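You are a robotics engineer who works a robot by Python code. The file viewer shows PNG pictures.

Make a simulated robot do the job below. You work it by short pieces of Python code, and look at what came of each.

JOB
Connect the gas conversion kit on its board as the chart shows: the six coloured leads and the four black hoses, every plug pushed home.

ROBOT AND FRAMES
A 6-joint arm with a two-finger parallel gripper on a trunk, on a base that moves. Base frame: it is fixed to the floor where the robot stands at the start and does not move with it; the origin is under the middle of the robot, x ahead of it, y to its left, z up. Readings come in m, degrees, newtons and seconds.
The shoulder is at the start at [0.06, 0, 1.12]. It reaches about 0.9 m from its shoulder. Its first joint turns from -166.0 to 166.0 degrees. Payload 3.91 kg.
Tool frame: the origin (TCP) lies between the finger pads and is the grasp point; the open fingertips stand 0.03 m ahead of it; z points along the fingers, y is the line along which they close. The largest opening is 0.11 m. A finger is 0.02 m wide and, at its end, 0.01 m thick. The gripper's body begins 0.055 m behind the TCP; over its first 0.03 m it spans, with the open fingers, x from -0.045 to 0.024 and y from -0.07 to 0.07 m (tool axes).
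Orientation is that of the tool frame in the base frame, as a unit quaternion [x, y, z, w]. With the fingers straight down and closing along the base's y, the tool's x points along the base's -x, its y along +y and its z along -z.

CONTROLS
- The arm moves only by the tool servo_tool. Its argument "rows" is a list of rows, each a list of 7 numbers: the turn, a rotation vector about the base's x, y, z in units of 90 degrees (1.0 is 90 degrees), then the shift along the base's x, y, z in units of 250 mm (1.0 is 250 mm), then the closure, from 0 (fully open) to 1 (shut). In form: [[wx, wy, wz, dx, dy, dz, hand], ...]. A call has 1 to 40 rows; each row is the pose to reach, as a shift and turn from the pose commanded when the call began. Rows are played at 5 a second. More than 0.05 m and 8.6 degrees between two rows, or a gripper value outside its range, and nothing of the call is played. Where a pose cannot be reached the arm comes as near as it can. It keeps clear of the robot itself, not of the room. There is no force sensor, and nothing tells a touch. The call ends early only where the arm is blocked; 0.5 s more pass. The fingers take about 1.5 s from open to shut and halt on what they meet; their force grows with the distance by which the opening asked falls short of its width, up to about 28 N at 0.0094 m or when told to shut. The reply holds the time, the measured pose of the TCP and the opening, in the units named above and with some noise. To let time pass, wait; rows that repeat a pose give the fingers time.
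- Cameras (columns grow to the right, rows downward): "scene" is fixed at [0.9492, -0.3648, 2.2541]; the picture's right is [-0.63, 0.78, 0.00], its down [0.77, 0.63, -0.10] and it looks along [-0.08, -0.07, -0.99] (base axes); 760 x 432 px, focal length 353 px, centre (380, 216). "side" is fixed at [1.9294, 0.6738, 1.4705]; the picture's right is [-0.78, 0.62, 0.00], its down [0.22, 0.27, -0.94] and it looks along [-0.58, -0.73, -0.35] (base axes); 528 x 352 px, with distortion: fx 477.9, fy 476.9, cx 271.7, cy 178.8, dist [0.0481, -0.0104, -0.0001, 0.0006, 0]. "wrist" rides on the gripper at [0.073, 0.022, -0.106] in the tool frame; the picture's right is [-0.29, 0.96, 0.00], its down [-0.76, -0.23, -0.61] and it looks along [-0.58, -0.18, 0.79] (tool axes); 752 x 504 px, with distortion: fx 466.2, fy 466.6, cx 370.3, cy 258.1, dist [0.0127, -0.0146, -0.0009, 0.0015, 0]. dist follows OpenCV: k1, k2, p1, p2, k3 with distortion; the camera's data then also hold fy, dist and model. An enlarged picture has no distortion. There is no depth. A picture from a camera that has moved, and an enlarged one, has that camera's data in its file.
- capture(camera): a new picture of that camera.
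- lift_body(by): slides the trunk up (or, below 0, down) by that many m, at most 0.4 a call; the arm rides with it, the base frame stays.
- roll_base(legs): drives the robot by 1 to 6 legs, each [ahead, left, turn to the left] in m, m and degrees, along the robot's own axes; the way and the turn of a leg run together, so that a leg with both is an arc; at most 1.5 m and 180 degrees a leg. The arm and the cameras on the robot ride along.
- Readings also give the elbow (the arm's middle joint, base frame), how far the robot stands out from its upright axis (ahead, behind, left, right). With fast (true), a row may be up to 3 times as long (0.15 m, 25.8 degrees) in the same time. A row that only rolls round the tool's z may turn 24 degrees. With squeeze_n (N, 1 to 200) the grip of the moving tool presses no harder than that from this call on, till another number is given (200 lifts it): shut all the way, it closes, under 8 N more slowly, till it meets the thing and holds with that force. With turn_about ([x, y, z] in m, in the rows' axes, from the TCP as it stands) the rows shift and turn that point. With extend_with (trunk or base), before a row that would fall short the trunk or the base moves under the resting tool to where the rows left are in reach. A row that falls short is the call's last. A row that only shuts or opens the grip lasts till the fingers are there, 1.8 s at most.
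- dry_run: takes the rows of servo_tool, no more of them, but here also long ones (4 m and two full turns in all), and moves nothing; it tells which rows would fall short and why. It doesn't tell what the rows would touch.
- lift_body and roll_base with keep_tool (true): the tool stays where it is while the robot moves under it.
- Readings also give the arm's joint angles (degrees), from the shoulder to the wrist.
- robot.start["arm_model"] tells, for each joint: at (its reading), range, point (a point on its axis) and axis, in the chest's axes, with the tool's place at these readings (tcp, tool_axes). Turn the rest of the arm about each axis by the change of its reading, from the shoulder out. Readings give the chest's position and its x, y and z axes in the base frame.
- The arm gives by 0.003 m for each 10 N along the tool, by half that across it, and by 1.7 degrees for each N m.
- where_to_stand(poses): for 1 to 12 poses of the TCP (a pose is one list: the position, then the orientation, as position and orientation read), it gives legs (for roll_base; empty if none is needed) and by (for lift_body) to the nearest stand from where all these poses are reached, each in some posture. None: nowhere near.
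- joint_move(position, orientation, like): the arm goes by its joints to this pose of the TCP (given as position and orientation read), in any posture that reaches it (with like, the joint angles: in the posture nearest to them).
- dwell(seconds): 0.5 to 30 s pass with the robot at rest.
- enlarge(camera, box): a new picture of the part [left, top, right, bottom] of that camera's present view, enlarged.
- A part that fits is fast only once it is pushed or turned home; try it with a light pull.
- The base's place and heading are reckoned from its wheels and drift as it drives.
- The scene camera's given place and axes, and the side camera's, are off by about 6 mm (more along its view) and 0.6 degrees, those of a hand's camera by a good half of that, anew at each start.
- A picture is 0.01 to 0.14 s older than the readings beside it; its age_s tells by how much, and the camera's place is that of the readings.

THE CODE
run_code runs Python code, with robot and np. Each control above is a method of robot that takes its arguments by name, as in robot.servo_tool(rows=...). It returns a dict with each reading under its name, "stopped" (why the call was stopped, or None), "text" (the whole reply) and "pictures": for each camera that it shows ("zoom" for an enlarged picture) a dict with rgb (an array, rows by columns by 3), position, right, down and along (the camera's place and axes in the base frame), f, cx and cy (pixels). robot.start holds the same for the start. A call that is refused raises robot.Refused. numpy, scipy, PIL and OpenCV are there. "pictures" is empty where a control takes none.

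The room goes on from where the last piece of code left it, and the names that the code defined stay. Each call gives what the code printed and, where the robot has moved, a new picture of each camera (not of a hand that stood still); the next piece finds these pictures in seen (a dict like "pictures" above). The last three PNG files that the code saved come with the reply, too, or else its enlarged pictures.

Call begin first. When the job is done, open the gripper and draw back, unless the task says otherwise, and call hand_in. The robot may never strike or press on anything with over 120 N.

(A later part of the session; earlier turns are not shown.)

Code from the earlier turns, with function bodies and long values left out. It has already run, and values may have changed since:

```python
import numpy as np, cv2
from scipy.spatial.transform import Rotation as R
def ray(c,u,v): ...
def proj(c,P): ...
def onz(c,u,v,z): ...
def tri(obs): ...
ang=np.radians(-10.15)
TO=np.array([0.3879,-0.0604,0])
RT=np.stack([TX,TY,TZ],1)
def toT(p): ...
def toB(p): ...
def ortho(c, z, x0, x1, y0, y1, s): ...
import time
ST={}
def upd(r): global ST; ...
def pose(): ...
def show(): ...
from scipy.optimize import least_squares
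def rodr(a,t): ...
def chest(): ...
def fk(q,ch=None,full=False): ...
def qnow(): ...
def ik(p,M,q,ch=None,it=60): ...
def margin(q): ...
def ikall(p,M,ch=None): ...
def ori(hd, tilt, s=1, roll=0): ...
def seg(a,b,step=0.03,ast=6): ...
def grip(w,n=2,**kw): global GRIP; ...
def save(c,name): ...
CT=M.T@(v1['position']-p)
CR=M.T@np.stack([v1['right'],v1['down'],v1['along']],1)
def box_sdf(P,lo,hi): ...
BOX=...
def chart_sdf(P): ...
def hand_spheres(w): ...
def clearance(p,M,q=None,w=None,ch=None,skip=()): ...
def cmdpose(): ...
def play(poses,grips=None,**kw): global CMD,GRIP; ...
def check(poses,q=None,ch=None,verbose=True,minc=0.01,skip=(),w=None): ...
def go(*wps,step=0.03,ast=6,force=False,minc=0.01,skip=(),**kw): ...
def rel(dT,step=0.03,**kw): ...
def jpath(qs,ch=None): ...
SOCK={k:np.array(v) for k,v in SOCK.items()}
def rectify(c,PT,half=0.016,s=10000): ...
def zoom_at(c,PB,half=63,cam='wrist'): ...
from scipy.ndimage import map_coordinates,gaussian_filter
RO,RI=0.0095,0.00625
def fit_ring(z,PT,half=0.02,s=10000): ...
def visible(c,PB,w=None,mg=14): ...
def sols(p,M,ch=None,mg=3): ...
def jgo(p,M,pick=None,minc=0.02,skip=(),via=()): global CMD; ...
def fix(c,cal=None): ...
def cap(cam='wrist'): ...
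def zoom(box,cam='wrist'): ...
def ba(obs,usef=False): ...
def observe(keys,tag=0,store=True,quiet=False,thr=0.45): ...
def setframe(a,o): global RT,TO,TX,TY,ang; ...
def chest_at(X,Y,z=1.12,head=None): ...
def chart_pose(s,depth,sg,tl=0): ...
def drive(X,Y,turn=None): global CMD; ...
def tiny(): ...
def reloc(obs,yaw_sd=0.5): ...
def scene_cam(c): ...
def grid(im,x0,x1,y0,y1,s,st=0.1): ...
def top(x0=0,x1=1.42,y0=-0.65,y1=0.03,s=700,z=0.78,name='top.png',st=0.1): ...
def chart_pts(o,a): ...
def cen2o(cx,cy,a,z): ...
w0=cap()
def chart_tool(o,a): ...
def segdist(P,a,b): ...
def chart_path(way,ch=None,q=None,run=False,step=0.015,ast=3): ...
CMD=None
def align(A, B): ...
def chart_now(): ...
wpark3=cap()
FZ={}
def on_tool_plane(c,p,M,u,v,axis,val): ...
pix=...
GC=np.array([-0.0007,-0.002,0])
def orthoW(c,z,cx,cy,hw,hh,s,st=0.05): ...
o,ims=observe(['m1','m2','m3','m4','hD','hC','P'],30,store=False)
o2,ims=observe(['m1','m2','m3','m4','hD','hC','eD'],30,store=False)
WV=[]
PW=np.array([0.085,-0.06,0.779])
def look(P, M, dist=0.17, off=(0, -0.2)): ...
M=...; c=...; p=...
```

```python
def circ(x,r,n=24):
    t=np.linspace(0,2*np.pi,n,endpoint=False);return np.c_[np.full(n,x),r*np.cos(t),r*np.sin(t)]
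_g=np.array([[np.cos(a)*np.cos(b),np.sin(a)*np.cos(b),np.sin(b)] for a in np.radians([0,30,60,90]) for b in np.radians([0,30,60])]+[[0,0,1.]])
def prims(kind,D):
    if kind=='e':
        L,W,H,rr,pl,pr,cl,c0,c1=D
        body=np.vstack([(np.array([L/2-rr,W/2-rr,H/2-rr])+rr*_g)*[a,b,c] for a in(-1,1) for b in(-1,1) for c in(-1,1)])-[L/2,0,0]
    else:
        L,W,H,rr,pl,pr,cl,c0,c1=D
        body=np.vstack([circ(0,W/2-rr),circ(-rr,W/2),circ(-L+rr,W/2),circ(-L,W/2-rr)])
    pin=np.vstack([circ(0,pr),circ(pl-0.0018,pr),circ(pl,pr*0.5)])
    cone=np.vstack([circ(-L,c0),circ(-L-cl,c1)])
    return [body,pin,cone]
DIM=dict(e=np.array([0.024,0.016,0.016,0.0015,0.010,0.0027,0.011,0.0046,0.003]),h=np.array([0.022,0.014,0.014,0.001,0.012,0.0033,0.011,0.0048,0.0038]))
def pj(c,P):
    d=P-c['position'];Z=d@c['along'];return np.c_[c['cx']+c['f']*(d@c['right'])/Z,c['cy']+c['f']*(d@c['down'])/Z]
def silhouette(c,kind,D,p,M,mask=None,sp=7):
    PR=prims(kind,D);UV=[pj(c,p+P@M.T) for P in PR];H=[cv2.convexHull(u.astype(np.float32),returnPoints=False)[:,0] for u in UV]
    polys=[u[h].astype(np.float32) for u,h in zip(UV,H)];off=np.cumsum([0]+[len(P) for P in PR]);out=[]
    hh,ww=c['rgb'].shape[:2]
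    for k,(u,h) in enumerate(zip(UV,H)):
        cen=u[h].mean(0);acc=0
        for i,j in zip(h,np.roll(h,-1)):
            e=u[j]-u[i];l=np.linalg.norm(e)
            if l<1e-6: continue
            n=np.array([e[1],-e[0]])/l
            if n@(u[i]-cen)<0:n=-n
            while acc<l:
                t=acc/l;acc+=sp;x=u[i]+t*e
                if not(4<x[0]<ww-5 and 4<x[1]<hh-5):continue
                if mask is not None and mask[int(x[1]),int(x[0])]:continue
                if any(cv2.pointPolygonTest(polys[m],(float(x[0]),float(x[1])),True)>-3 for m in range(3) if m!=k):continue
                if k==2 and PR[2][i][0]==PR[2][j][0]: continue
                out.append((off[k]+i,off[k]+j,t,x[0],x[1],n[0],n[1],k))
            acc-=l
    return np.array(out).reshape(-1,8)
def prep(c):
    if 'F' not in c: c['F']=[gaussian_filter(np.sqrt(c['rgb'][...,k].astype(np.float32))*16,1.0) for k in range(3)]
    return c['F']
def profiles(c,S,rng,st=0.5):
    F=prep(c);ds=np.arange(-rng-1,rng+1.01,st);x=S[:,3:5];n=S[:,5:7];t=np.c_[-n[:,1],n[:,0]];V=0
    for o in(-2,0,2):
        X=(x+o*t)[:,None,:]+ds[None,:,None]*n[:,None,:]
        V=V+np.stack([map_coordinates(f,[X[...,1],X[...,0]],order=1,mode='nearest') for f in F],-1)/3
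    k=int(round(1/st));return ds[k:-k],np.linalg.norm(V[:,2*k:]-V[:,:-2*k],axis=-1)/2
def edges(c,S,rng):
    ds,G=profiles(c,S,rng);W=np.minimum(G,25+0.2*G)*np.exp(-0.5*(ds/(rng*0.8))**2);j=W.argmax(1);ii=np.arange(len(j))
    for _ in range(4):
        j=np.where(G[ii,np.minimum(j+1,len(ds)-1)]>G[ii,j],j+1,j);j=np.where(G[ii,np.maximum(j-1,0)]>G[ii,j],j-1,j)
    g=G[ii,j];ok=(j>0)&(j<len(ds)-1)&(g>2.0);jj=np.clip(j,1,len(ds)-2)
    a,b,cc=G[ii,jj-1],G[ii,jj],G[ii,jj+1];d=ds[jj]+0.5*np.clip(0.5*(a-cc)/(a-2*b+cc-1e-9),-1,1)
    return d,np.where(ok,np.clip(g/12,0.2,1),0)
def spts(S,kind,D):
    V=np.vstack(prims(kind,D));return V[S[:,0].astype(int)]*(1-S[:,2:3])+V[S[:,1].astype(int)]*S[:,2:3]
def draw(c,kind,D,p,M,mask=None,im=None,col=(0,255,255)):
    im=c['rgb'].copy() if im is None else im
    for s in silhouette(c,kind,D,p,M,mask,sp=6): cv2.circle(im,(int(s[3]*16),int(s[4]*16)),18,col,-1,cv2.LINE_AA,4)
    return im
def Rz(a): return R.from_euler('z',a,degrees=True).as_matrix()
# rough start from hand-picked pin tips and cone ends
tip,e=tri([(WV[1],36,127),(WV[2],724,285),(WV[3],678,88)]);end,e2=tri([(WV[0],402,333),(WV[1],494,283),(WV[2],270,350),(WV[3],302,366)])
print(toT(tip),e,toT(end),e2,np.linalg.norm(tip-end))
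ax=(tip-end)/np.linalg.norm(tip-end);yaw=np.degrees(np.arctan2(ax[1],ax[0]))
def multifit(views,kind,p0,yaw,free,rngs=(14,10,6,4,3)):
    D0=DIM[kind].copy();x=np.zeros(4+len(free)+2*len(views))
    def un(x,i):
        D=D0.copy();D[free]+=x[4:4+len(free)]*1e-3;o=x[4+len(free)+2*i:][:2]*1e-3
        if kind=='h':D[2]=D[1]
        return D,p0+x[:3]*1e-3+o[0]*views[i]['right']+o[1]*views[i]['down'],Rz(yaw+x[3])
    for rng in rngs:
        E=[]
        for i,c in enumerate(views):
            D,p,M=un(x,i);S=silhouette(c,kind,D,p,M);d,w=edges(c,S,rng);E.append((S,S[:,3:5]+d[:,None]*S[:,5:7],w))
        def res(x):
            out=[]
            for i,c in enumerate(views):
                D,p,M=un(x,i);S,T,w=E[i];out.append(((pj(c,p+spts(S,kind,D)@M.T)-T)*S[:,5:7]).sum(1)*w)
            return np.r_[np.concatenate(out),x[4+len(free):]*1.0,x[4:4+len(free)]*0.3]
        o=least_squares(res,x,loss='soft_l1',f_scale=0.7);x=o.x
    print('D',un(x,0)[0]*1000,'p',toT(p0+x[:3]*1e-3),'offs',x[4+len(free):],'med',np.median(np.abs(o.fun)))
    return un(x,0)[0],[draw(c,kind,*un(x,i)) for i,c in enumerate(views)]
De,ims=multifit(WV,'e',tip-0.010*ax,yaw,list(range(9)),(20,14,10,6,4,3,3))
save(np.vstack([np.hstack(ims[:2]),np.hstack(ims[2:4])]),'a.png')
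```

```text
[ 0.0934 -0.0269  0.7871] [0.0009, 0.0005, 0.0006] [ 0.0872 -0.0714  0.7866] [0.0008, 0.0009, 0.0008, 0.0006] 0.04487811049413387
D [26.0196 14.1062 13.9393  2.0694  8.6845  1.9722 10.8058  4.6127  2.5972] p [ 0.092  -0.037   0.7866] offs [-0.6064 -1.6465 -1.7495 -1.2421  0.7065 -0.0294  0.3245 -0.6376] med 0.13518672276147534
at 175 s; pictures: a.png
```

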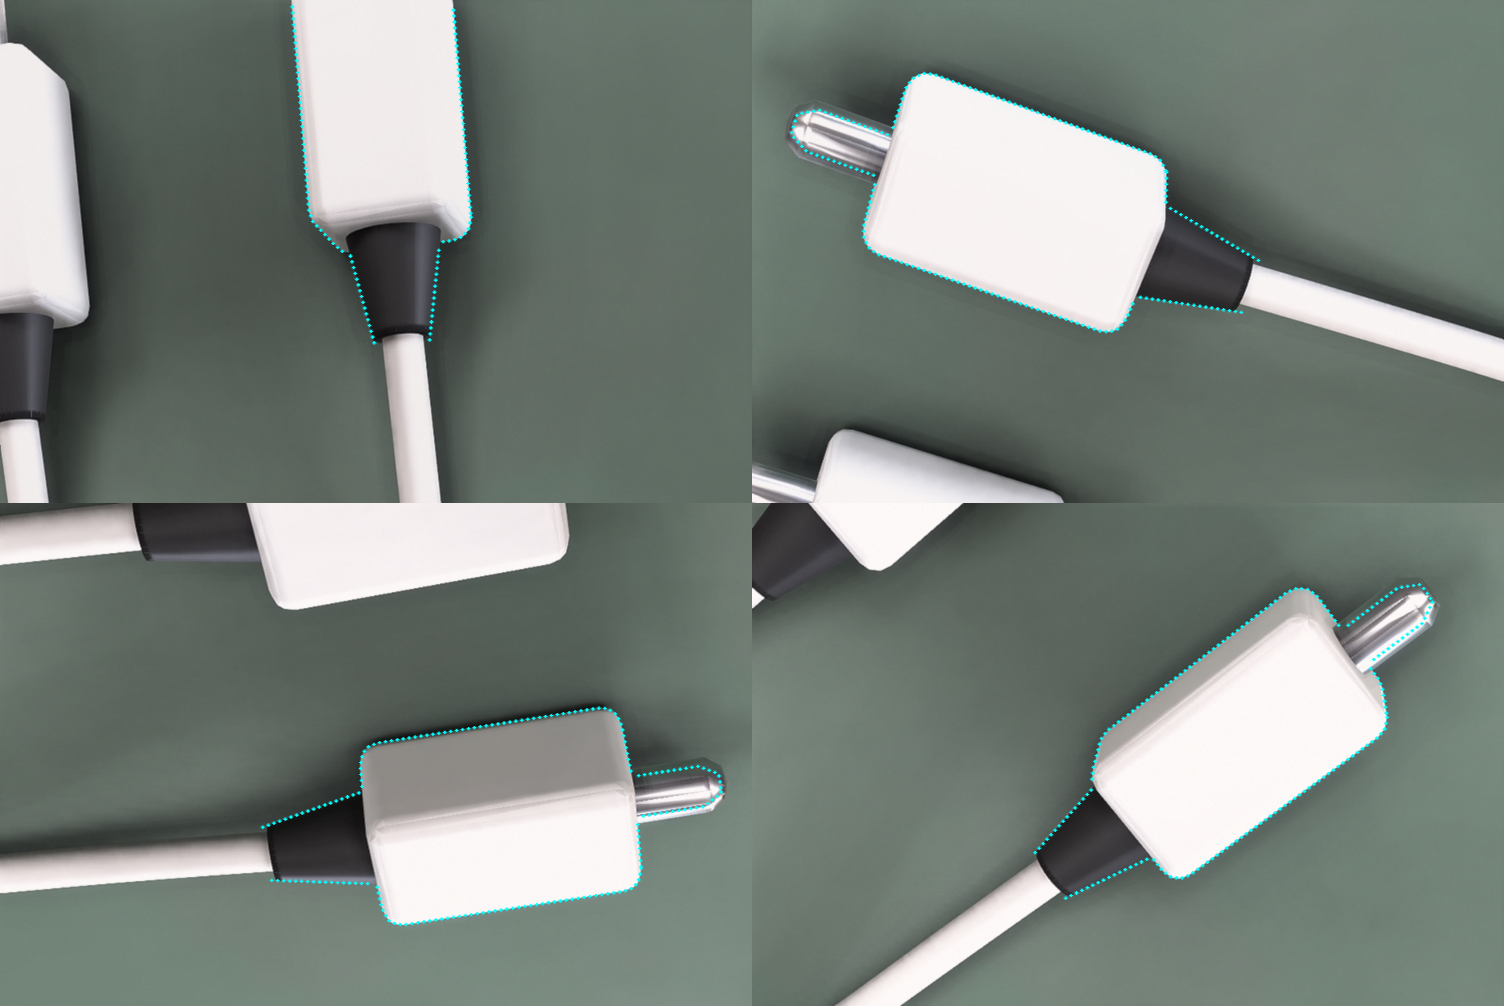

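```python
ZT=0.7796;BOX['table']=([0,-1.3,0.73],[1.4,0,ZT])
DIM['e']=np.array([26,14,14,2.0,9,3,10.3,4.6,2.7])*1e-3
PH=np.array([0.25,-0.125,0.787]);HV=[]
for M in(ori(60,35,1),ori(130,10,1),ori(0,15,-1),ori(-60,10,-1)):
    p,M=look(PH,M,0.22)
    try: jgo(p,M,pick=lambda q:q[4]>0)
    except RuntimeError as e: print(e);continue
    c=cap();z=zoom_at(c,toB(PH),half=80);HV.append(z);show()
save(np.vstack([np.hstack([z['rgb'] for z in HV[:2]]),np.hstack([z['rgb'] for z in (HV+HV)[2:4]])]),'a.png')
```

```text
T [ 0.2371 -0.1588  0.874 ] z [ 0.2796  0.4955 -0.8224] x [0.4088 0.7136 0.5689] w 0.1053 q [11.4, 60.9, 0.0, 80.2, 55.8, 40.3, 66.0] trunk [-0.56, 0.03]
T [ 0.2548 -0.1178  0.8809] z [-0.1152  0.134  -0.9843] x [-0.6329  0.7538  0.1767] w 0.1053 q [-1.5, 66.1, 0.0, 57.6, 9.1, 62.6, 48.8] trunk [-0.56, 0.03]
T [ 0.2065 -0.1199  0.8708] z [ 0.2595 -0.0049 -0.9657] x [-0.9658 -0.0038 -0.2594] w 0.1053 q [-5.8, 55.1, 0.0, 87.2, -5.8, 23.0, 12.8] trunk [-0.56, 0.03]
T [ 0.2379 -0.0915  0.8722] z [ 0.0836 -0.1524 -0.9848] x [-0.4908  0.8537 -0.1738] w 0.1053 q [-10.8, 61.6, 0.0, 69.4, -13.1, 47.0, 81.9] trunk [-0.56, 0.03]
at 187 s; pictures: scene, wrist, side, a.png
```

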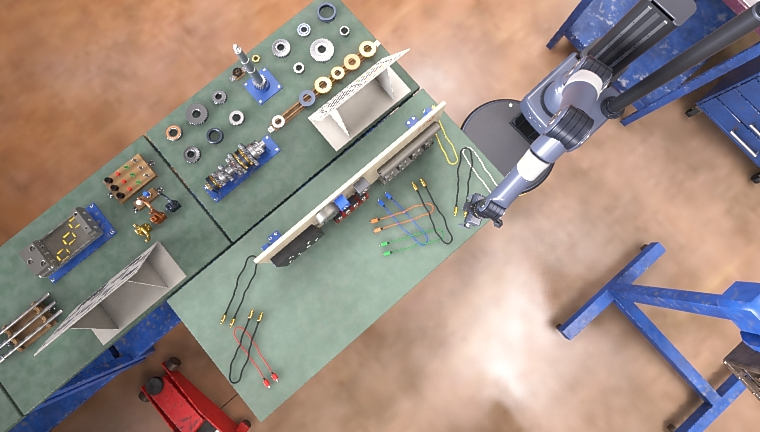

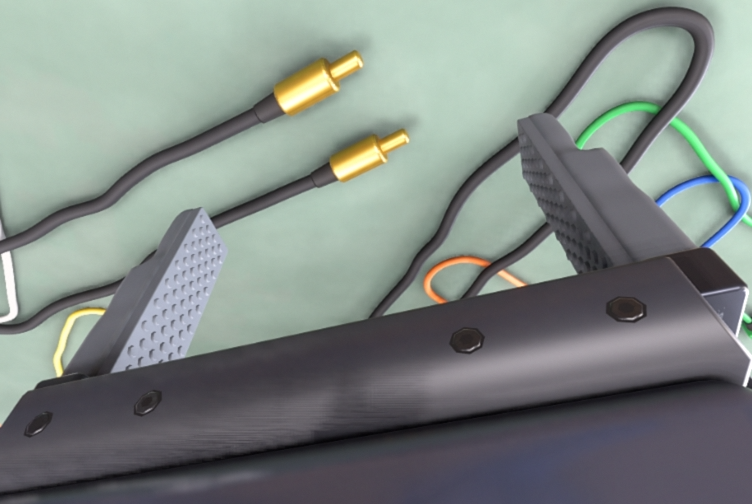

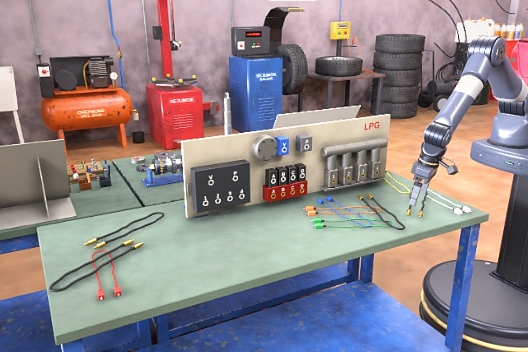

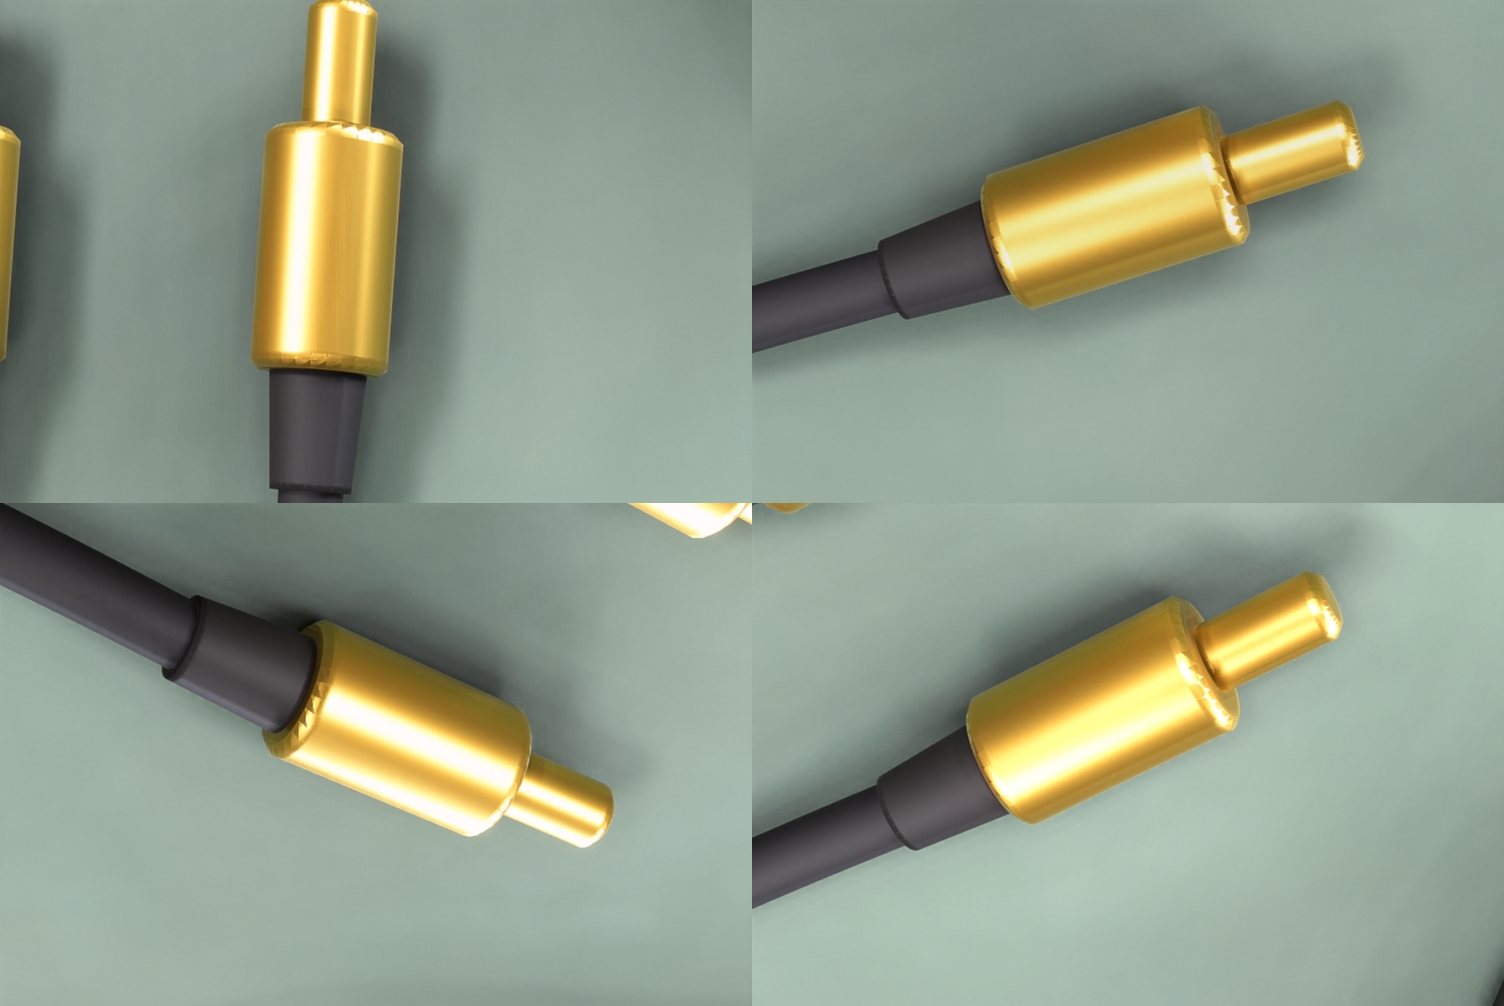

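```python
def prims(kind,D):
    L,W,H,rr,pl,pr,cl,c0,c1=D
    if kind=='e':
        body=np.vstack([(np.array([L/2-rr,W/2-rr,H/2-rr])+rr*_g)*[a,b,c] for a in(-1,1) for b in(-1,1) for c in(-1,1)])-[L/2,0,0]
    else:
        body=np.vstack([circ(x,r) for s in(0,0.5,1) for x,r in((-rr*(1-np.cos(s*np.pi/2)),W/2-rr+rr*np.sin(s*np.pi/2)),(-L+rr*(1-np.cos(s*np.pi/2)),W/2-rr+rr*np.sin(s*np.pi/2)))])
    pin=np.vstack([circ(0,pr),circ(pl-0.0013,pr),circ(pl,pr-0.0012)])
    return [body,pin,np.vstack([circ(-L,c0),circ(-L-cl,c1)])]
def PM(yaw,pitch=0,roll=0): return R.from_euler('ZYX',[yaw,-pitch,roll],degrees=True).as_matrix()
tip,e=tri([(HV[1],608,133),(HV[2],602,315),(HV[3],574,100)]);end,e2=tri([(HV[0],310,487),(HV[1],143,279),(HV[2],183,132),(HV[3],148,310)])
print(toT(tip),e,toT(end),e2,np.linalg.norm(tip-end))
ax=(tip-end)/np.linalg.norm(tip-end);yaw=np.degrees(np.arctan2(ax[1],ax[0]))
def multifit(views,kind,p0,yaw,free,rngs):
    D0=DIM[kind].copy();x=np.zeros(5+len(free)+2*len(views))
    def un(x,i):
        D=D0.copy();D[free]+=x[5:5+len(free)]*1e-3;o=x[5+len(free)+2*i:][:2]*1e-3
        return D,p0+x[:3]*1e-3+o[0]*views[i]['right']+o[1]*views[i]['down'],PM(yaw+x[3],x[4])
    for rng in rngs:
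        E=[]
        for i,c in enumerate(views):
            D,p,M=un(x,i);S=silhouette(c,kind,D,p,M);d,w=edges(c,S,rng);E.append((S,S[:,3:5]+d[:,None]*S[:,5:7],w))
        def res(x):
            out=[]
            for i,c in enumerate(views):
                D,p,M=un(x,i);S,T,w=E[i];out.append(((pj(c,p+spts(S,kind,D)@M.T)-T)*S[:,5:7]).sum(1)*w)
            return np.r_[np.concatenate(out),x[5+len(free):]*1.0,x[5:5+len(free)]*0.3]
        o=least_squares(res,x,loss='soft_l1',f_scale=0.7);x=o.x
    print('D',un(x,0)[0]*1000,'p',toT(p0+x[:3]*1e-3),'pitch',x[4],'offs',x[5+len(free):],'med',np.median(np.abs(o.fun)))
    return un(x,0)[0],[draw(c,kind,*un(x,i)) for i,c in enumerate(views)]
DIM['h']=np.array([24,14,14,1.5,13,3.6,11,5,4])*1e-3
Dh,ims=multifit(HV,'h',tip-0.013*ax,yaw,[0,1,3,4,5,7,8],(20,14,10,6,4,3,3))
save(cv2.resize(np.vstack([np.hstack(ims[:2]),np.hstack(ims[2:4])]),None,fx=0.6,fy=0.6,interpolation=cv2.INTER_AREA),'a.png')
```

```text
[ 0.2653 -0.1046  0.7873] [0.0006, 0.0004, 0.001] [ 0.2293 -0.1374  0.7874] [0.0004, 0.0003, 0.0006, 0.0007] 0.04862053913032364
D [24.0762 13.903  14.      1.2987 12.8738  3.427  11.      4.9694  4.2257] p [ 0.2551 -0.1141  0.786 ] pitch -0.2364512103359205 offs [-0.6401 -0.7156  1.161   0.0121  0.7691  1.7976  0.6316 -0.6878] med 0.3205567744201343
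at 187 s; pictures: a.png
```

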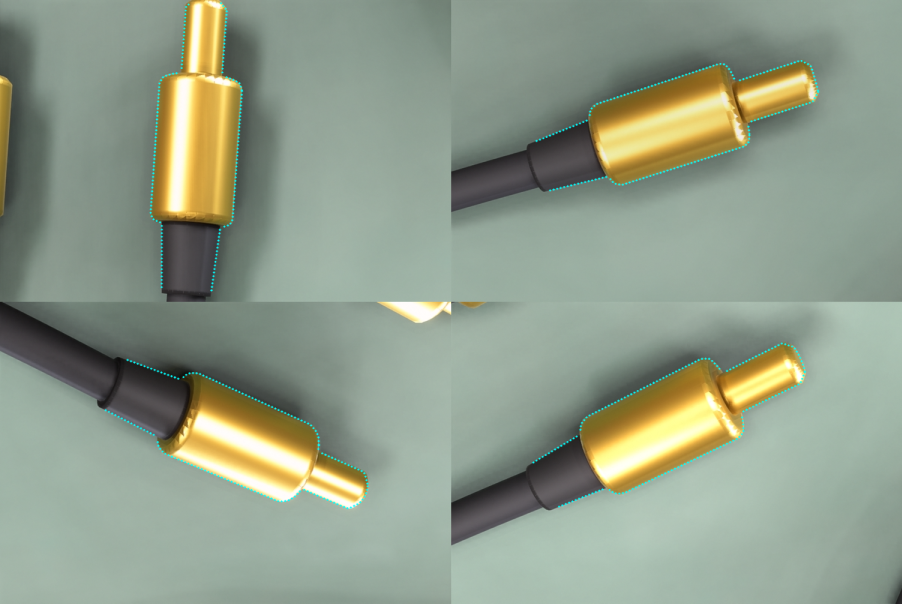

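```python
DIM['h']=np.array([24,13.95,14,1.3,12.9,3.45,11,5,4.2])*1e-3
jgo(toB([0.1,-0.25,0.88]),ori(-5,0,-1),pick=lambda q:q[4]>0);grip(0.03);show()
c=cap();save(orthoW(c,ZT+0.002,0.1,-0.29,0.06,0.06,4000,0.02),'a.png')
```

```text
T [ 0.101  -0.2499  0.8798] z [-0.0003  0.006  -1.    ] x [-0.996   0.0898  0.0008] w 0.0299 q [11.9, 48.7, 0.0, 98.3, 0.5, 33.0, -5.2] trunk [-0.56, 0.03]
at 191 s; pictures: scene, wrist, side, a.png
```

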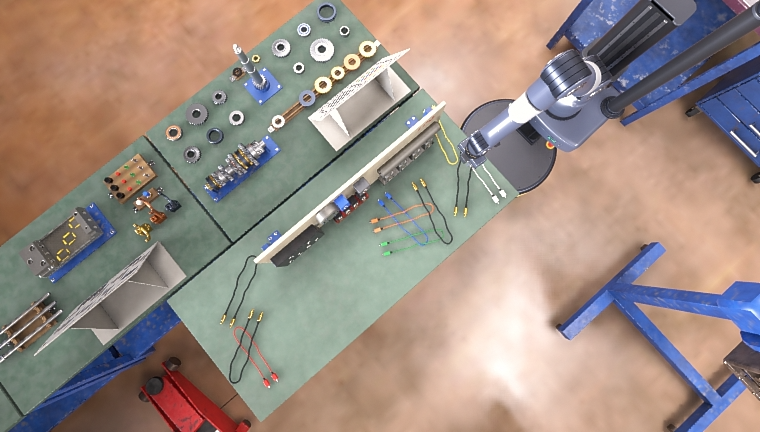

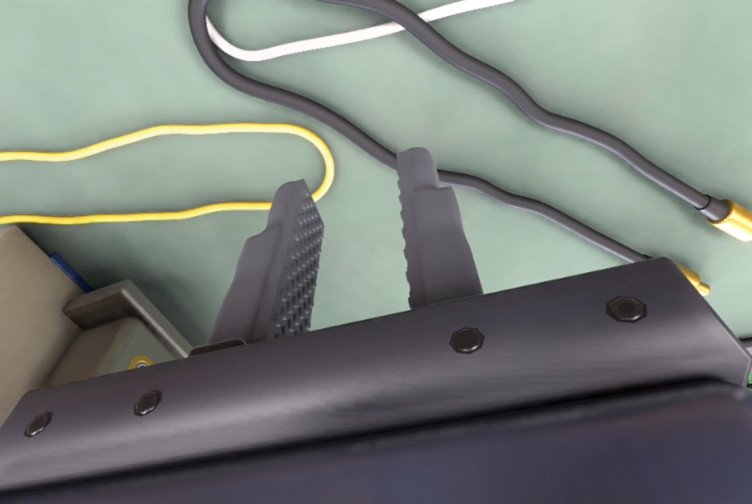

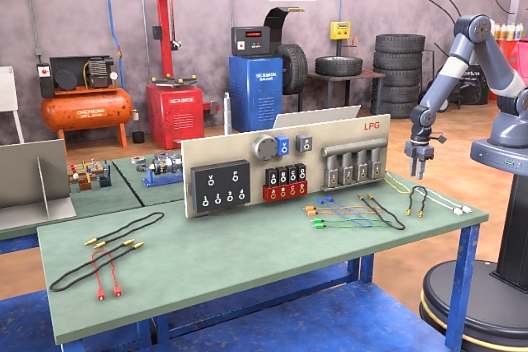

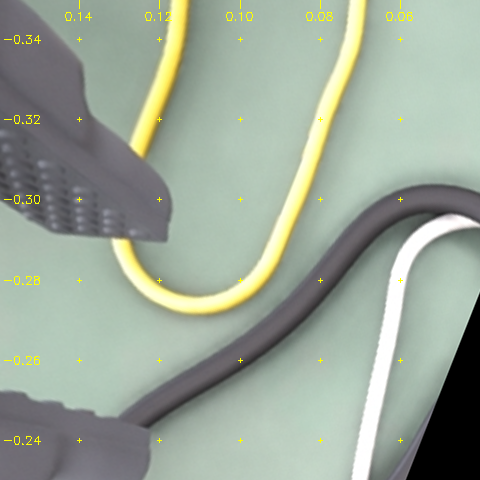

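```python
def settle(p,M,tol=0.0006,n=3,**kw):
    # nudge the command until the measured pose is at p
    for i in range(n):
        e=p-pose()[0]
        if np.linalg.norm(e)<tol: break
        play([(cmdpose()[0]+np.clip(e,-0.004,0.004)*0.8,M)],**kw)
    return (pose()[0]-p)*1000
def pinch(x,y,M,w=0.016,dz=0.0005,hover=0.03):
    p=toB([x,y,ZT+dz+0.01*abs(M[2,0])])-M@(GC+[0,0,0.03])
    grip(w);go((p+[0,0,hover],M),minc=0.005)
    go((p+[0,0,0.004],M),step=0.01,minc=-0.003);settle(p+[0,0,0.004],M)
    play([(cmdpose()[0]-[0,0,0.004],M)]*2);print('at',(pose()[0]-p)*1000)
    print('width',grip(0.0,n=2))
pinch(0.124,-0.279,ori(-42,0,-1))
go((toB([0.11,-0.275,0.86]),None),step=0.01,minc=-0.003)
cA=cap()
go((toB([0.08,-0.27,0.95]),ori(-10,0,-1)),(toB([0.09,-0.29,1.05]),None),(toB([0.09,-0.29,1.14]),None),step=0.012);show()
save(cA,'a.png');save(zoom([380,60,520,230],'side'),'b.png')
```

```text
at [1.038  0.8176 0.9   ]
width 0.0029
STOPPED: stopped in row 14: the arm was blocked; the commanded pose is now the measured one
off by 0.1670923247819002 2.5888191704384087
T [ 0.0794 -0.2943  0.9733] z [-0.0259 -0.0361 -0.999 ] x [-0.9831  0.1823  0.0189] w 0.0023 q [17.2, 35.2, 0.0, 99.2, -3.2, 46.5, -2.5] trunk [-0.56, 0.03]
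at 204 s; pictures: scene, wrist, side, a.png, b.png
```

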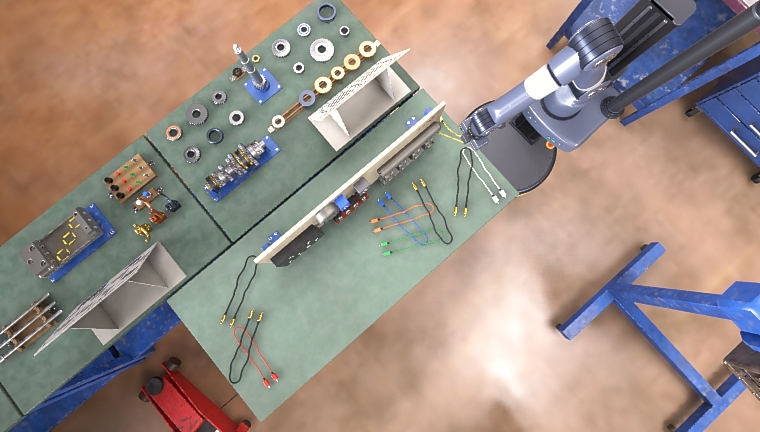

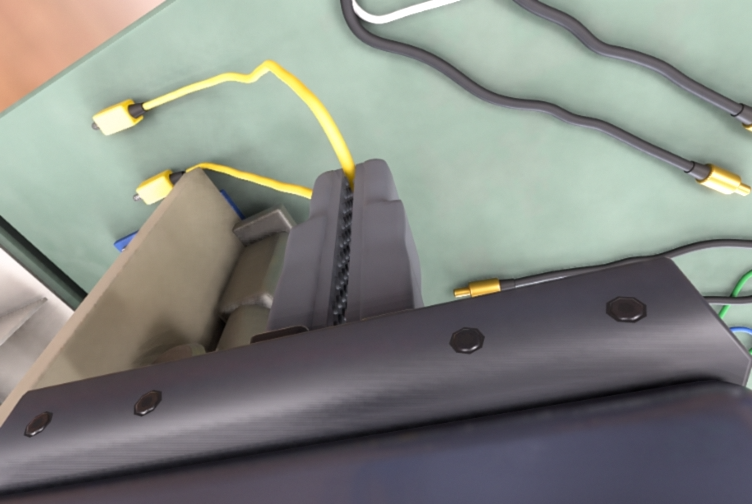

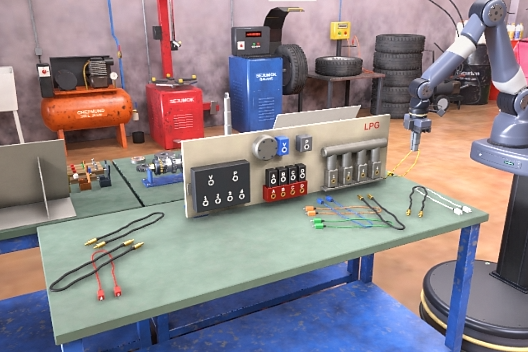

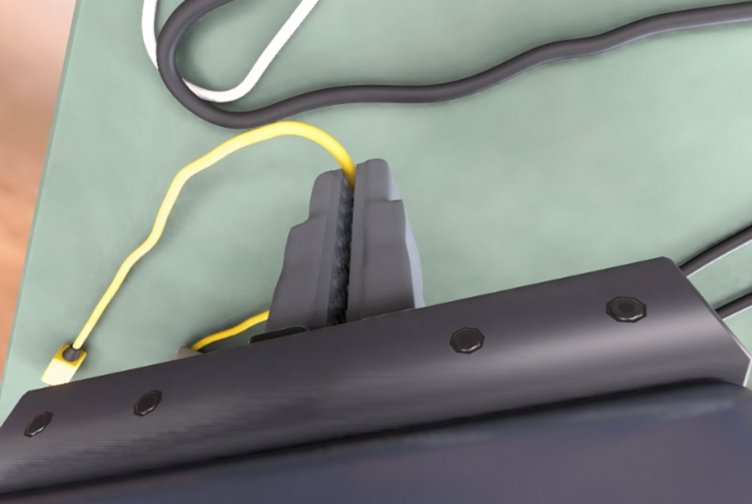

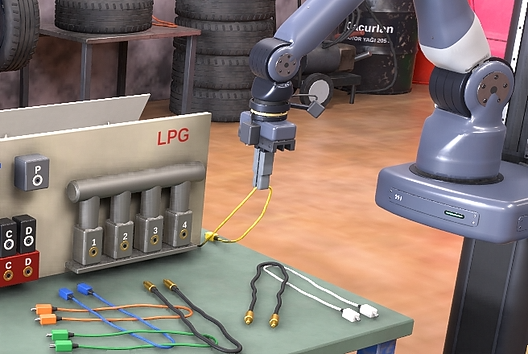

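```python
go((toB([0.07,-0.31,0.93]),ori(-10,0,-1)),step=0.01);show()
c=cap();save(zoom_at(c,toB([0.07,-0.46,0.785]),half=90),'a.png');save(zoom([375,150,441,194],'side'),'b.png')
```

```text
T [ 0.0696 -0.3111  0.93  ] z [-0.     0.004 -1.   ] x [-0.984   0.1781  0.0007] w 0.0023 q [21.3, 40.2, 0.0, 101.4, 0.3, 38.4, -9.2] trunk [-0.56, 0.03]
at 207 s; pictures: scene, wrist, side, a.png, b.png
```

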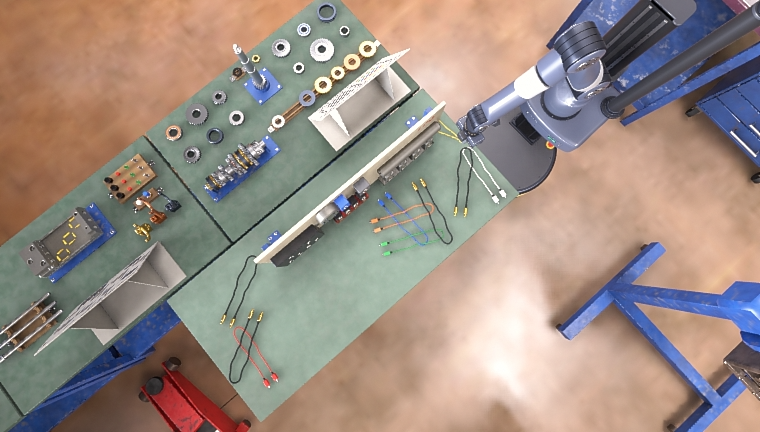

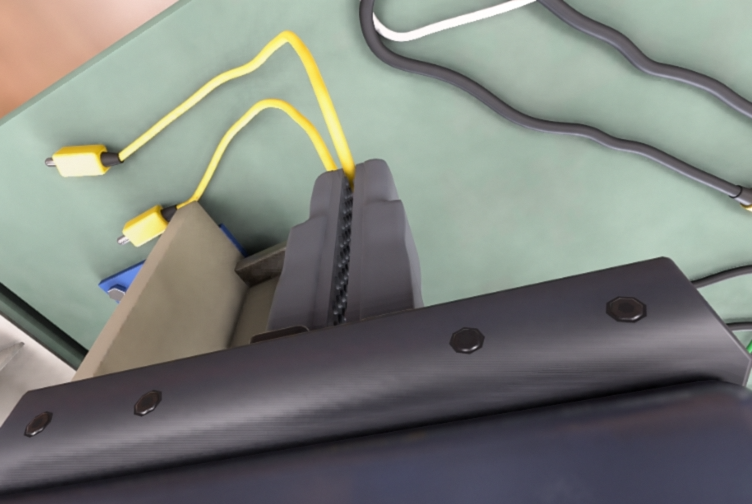

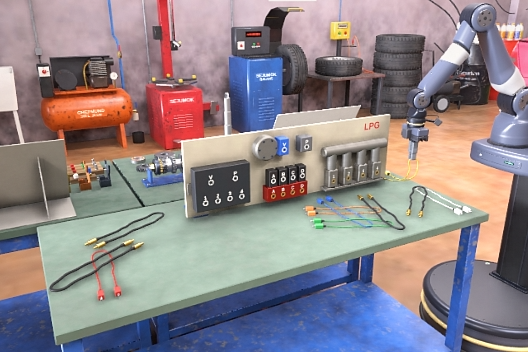

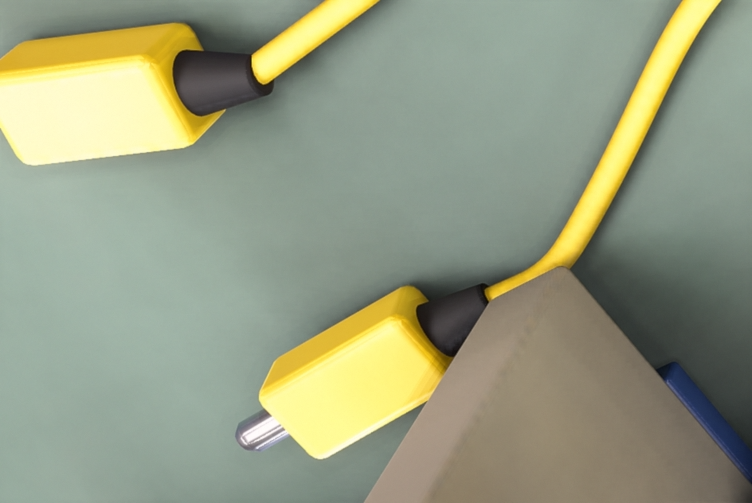

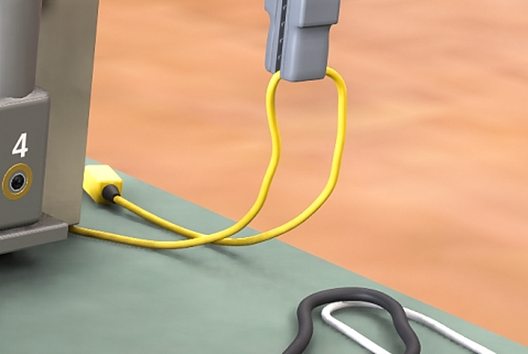

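```python
def lag():
    p,M=pose();return (p-CMD[0])@RT*1000,np.degrees(np.linalg.norm(R.from_matrix(M@CMD[1].T).as_rotvec()))
def gentle(*wps,chunk=3,step=0.01,ast=5,lim=3.5,minc=0.005,skip=()):
    cur=cmdpose();poses=[]
    for p,M in wps:
        nx=(cur[0] if p is None else np.array(p,float),cur[1] if M is None else M);poses+=seg(cur,nx,step,ast);cur=nx
    if not check(poses,minc=minc,skip=skip)[0]: raise RuntimeError('path bad')
    worst=0
    for i in range(0,len(poses),chunk):
        r=play(poses[i:i+chunk])
        if r.get('stopped'): raise RuntimeError('blocked')
        e,a=lag();worst=max(worst,np.linalg.norm(e))
        if np.linalg.norm(e)>lim or a>0.9:
            play([poses[max(i-1,0)]] if chunk*step<0.048 else seg(CMD,poses[max(i-1,0)]));show();raise RuntimeError('pull felt %s %.2f'%(e,a))
    return worst
t0=time.time()
print(gentle((toB([-0.01,-0.42,0.94]),None),(toB([-0.01,-0.46,1.0]),None),(toB([-0.01,-0.46,1.13]),None)));show();print(time.time()-t0)
save(zoom([340,60,480,200],'side'),'b.png')
```

```text
3.2614364362271875
T [-0.0111 -0.4621  1.1295] z [ 0.002  0.004 -1.   ] x [-0.984   0.1781 -0.0012] w 0.0027 q [45.5, 20.4, 0.0, 88.2, 0.2, 71.4, -33.3] trunk [-0.56, 0.03]
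12.973730564117432
at 219 s; pictures: scene, wrist, side, b.png
```

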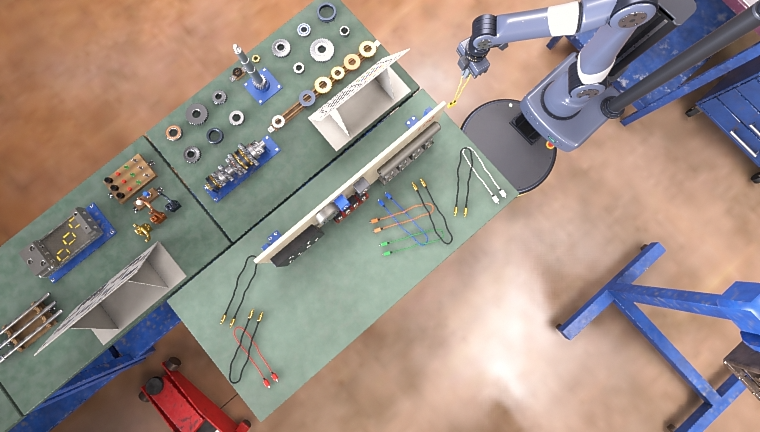

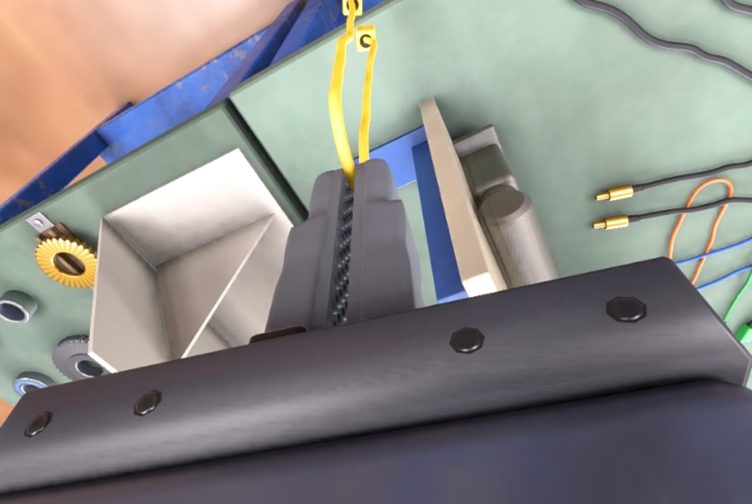

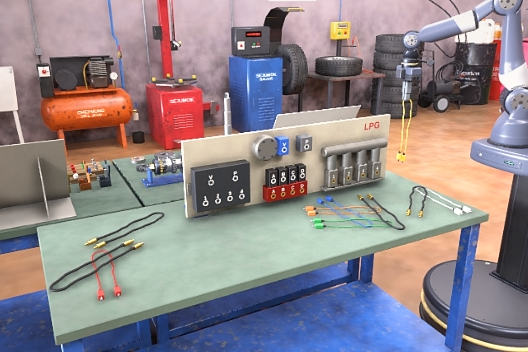

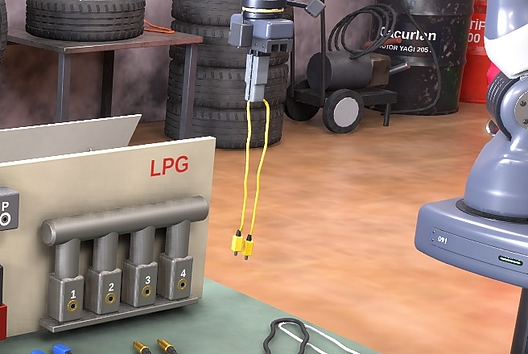

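```python
go((toB([-0.01,-0.3,1.15]),None),(toB([0.04,-0.17,1.17]),ori(0,0,-1)),step=0.02)
drive(-0.43,0.0)
drive(-0.43,0.41,turn=-92)
drive(0.3,0.41)
drive(0.85,0.38);show()
c=cap();save(top(name=None,s=600),'a.png')
```

```text
robot at T [-0.4302 -0.0004  0.    ] 2.033215579118105
robot at T [-0.4283  0.4239  0.    ] -91.26678442088189
robot at T [0.3059 0.4122 0.    ] -90.8667844208819
robot at T [0.8641 0.374  0.    ] -90.9667844208819
T [ 0.8539 -0.03    1.1706] z [ 0.0073 -0.0038 -1.    ] x [ 0.0563  0.9984 -0.0033] w 0.003 q [1.0, 8.8, 0.0, 94.8, 0.4, 76.1, 1.2] trunk [-0.56, 0.03]
at 241 s; pictures: scene, wrist, side, a.png
```

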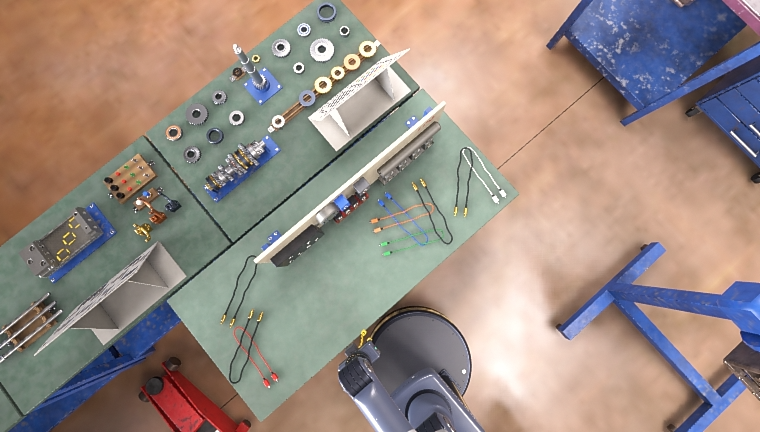

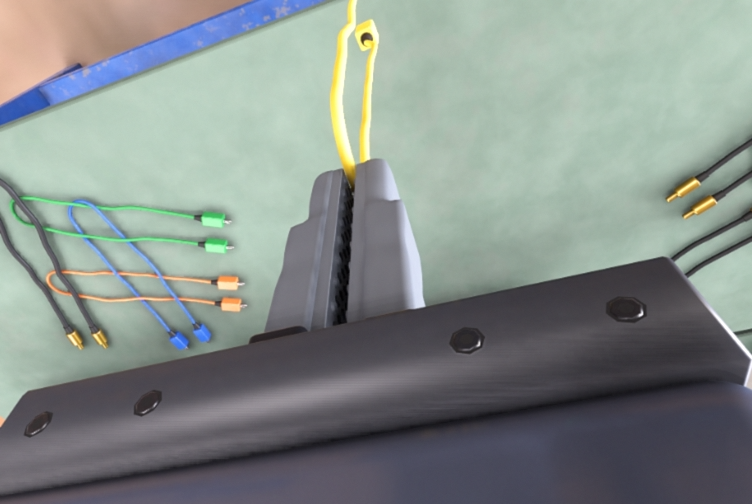

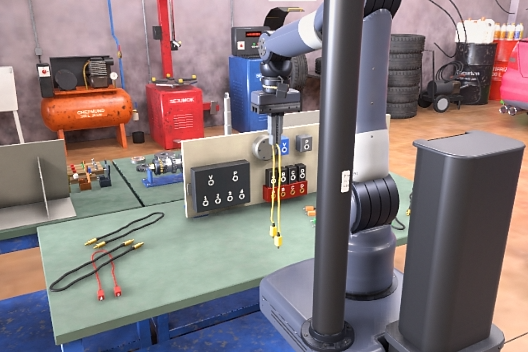

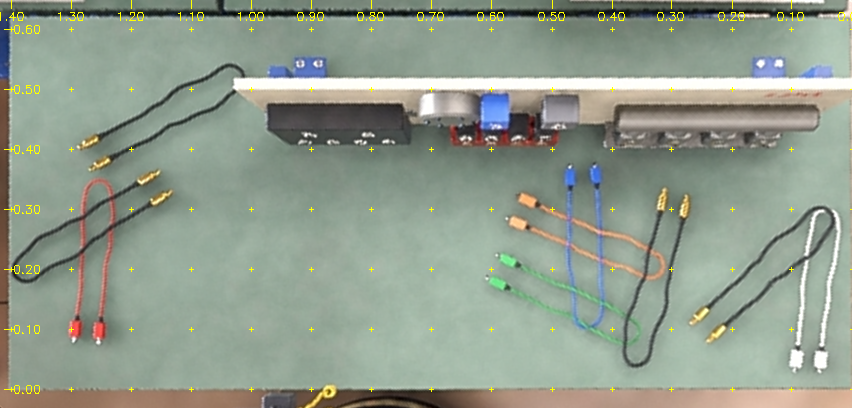

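```python
def coarse(keys):
    # whole-pattern match in the plain picture, for large drift
    c=cap();ks=[k for k in keys if visible(c,toB(SOCK[k]),mg=5)];s=2500;acc=0
    n=int(0.012*s);yy,xx=np.mgrid[-n:n+1,-n:n+1];rr=np.hypot(xx,yy)/s
    K=((rr>RI)&(rr<RO))*1.0;K2=((rr<0.0055)|((rr>0.0102)&(rr<0.012)))*1.0;K=(K/K.sum()-K2/K2.sum()).astype(np.float32)
    for k in ks:
        im=rectify(c,SOCK[k],0.062,s).astype(np.float32);g=im[...,1] if k[0] not in'hm' else im[...,1]-im[...,2]+0.3*im[...,1]
        acc=acc+np.clip(cv2.matchTemplate(g,K,cv2.TM_CCORR),0,60)
    iy,ix=np.unravel_index(acc.argmax(),acc.shape);dx=-((ix+n)/s-0.062);dz=-((iy+n)/s-0.062)
    P=np.mean([SOCK[k] for k in ks],0);o=toT(c['position']);d=P+[dx,0,dz]-o;Q=o+d*(P[2]-o[2])/d[2]
    print('coarse',ks,(Q-P)*1000,acc.max()/len(ks));setframe(ang,TO+RT@(Q-P))
ALLK=list(SOCK)
def localize(keys=None,yaw_sd=1.5,big=True):
    keys=keys or ALLK
    if big: coarse(keys)
    o,_=observe(keys,store=False,quiet=True);reloc(list(o.values()),yaw_sd);return list(o.values())
go((toB([0.76,-0.16,1.13]),ori(-90,15,-1)),step=0.025)
localize();print(toT(ST['chest position']))
def lay(x,y,dirdeg,L=0.265,yawfn=None,extra=0.015):
    # plugs land at (x,y); the apex ends L further along dirdeg
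    d=np.array([np.cos(np.radians(dirdeg)),np.sin(np.radians(dirdeg)),0]);M=cmdpose()[1];P=np.array([x,y,ZT+0.03])
    go((toB(P+[0,0,L+0.04]),M),step=0.02);upd(robot.dwell(seconds=1))
    w=[(toB(P+[0,0,L+0.005]),M)]
    for t in np.radians([8,18,30,45,60,75,87]): w.append((toB(P+d*(L-0.02)*np.sin(t)+[0,0,L*np.cos(t)*(1-0.18*np.sin(2*t))-0.004*np.sin(t)]),M))
    w.append((toB(P+d*(L-0.02+extra)+[0,0,0.005]),M))
    go(*w,step=0.012,minc=0.002)
    grip(0.014);rel([0,0,0.08],minc=0.002)
go((toB([1.06,-0.2,1.13]),ori(0,0,1)),step=0.025);show()
lay(1.07,-0.33,90);show();tiny()
```

```text
coarse ['hD', 'hC', 'hB', 'hA', 'eD', 'eC', 'eB', 'eA', 'P', 'V', 'm1', 'c3', 'c2', 'c1', 'cP', 'cV', 'm2'] [ 10.7409 -18.2947   0.    ] 14.334275
reloc mm [-4.0513 -1.6685] deg -1.02 rms 0.77 n 13
[0.8439 0.3996 1.12  ]
off by 0.003536003012600743 0.18408108456580946
T [ 1.0622 -0.2024  1.1315] z [ 0.0002 -0.002  -1.    ] x [1.     0.0025 0.0002] w 0.003 q [-21.7, 47.4, 0.0, 46.3, 0.0, 86.1, 111.7] trunk [-0.56, 0.03]
PATH BAD margin -2.5 err 0.0324 jump 17.3 [-18.3692  74.3254  -0.5393   0.0504 106.0411 108.5477] (0.1525, 'board', 'body')
Traceback (most recent call last):
  File "code52", line 30, in <module>
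    lay(1.07,-0.33,90);show();tiny()
    ~~~^^^^^^^^^^^^^^^
  File "code52", line 23, in lay
    go((toB(P+[0,0,L+0.04]),M),step=0.02);upd(robot.dwell(seconds=1))
    ~~^^^^^^^^^^^^^^^^^^^^^^^^^^^^^^^^^^^
  File "code18", line 69, in go
    if not ok and not force: raise RuntimeError('path bad')
                             ^^^^^^^^^^^^^^^^^^^^^^^^^^^^^^
RuntimeError: path bad
at 254 s; pictures: scene, wrist, side, 403_zoom.png, 404_zoom.png, 405_zoom.png
```

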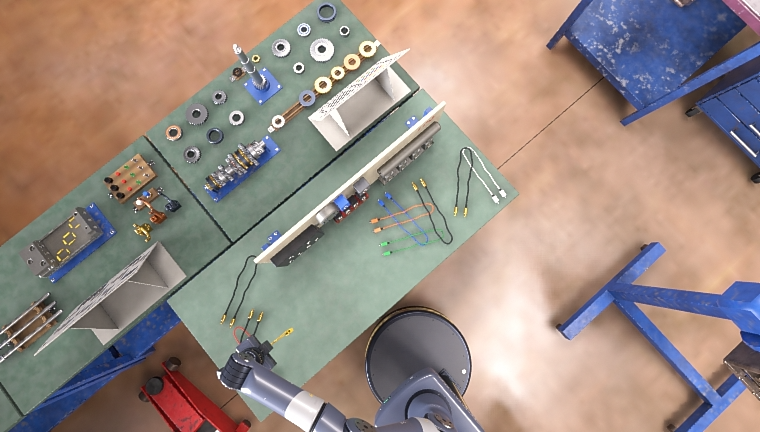

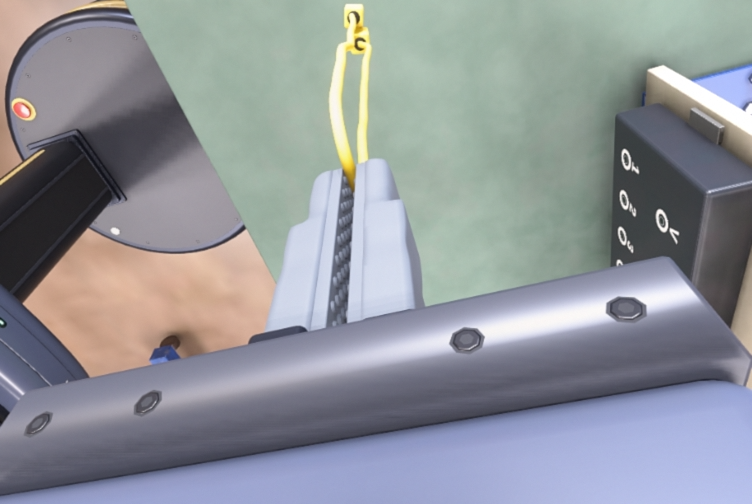

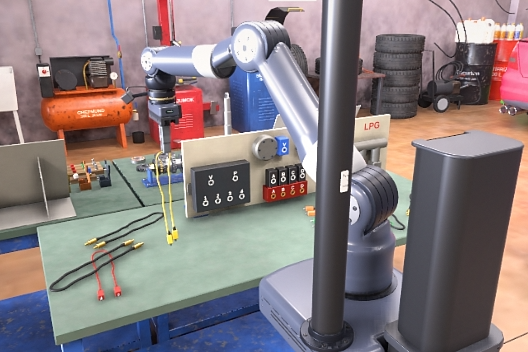

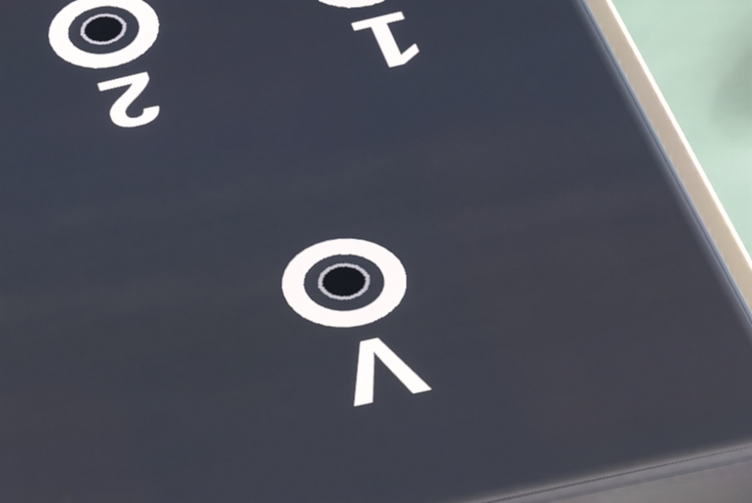

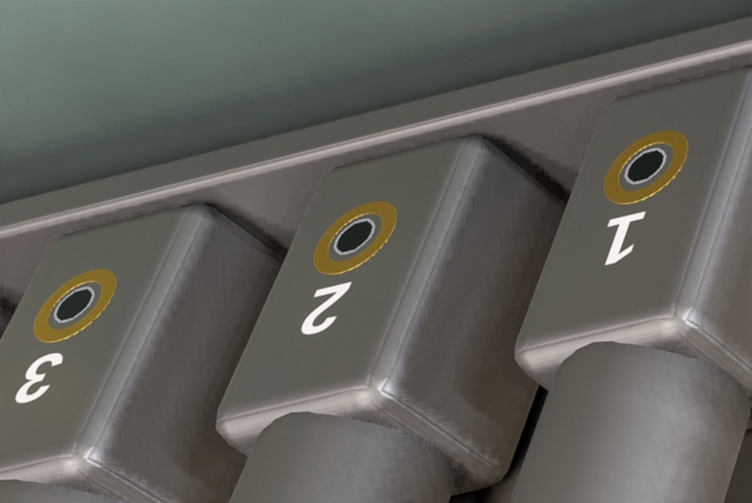

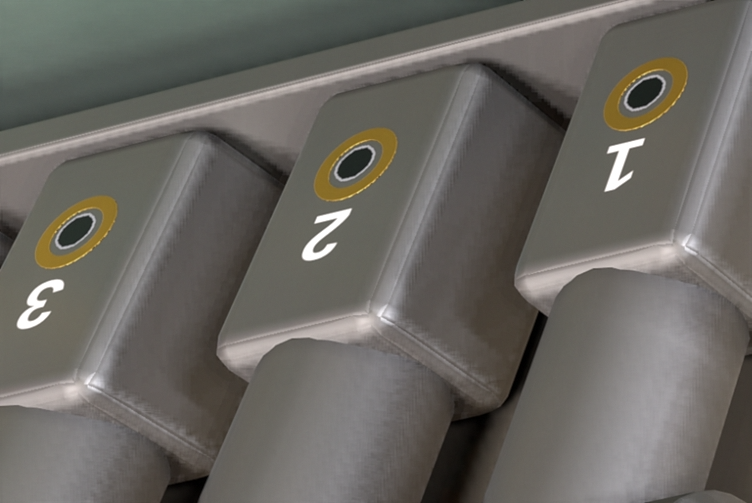

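```python
tiny()
drive(0.88,0.345)
lay(1.07,-0.31,90);show()
save(top(0.85,1.3,-0.45,0.02,1000,name=None),'a.png')
```

```text
robot at T [0.8798 0.3465 0.    ] -89.84973316378125
T [ 1.0684 -0.0507  0.8944] z [ 0.0038  0.0024 -1.    ] x [1.     0.0025 0.0038] w 0.0143 q [-28.4, 44.5, 0.0, 103.7, 0.6, 31.8, 117.9] trunk [-0.56, 0.03]
at 271 s; pictures: scene, wrist, side, t.png, a.png
```

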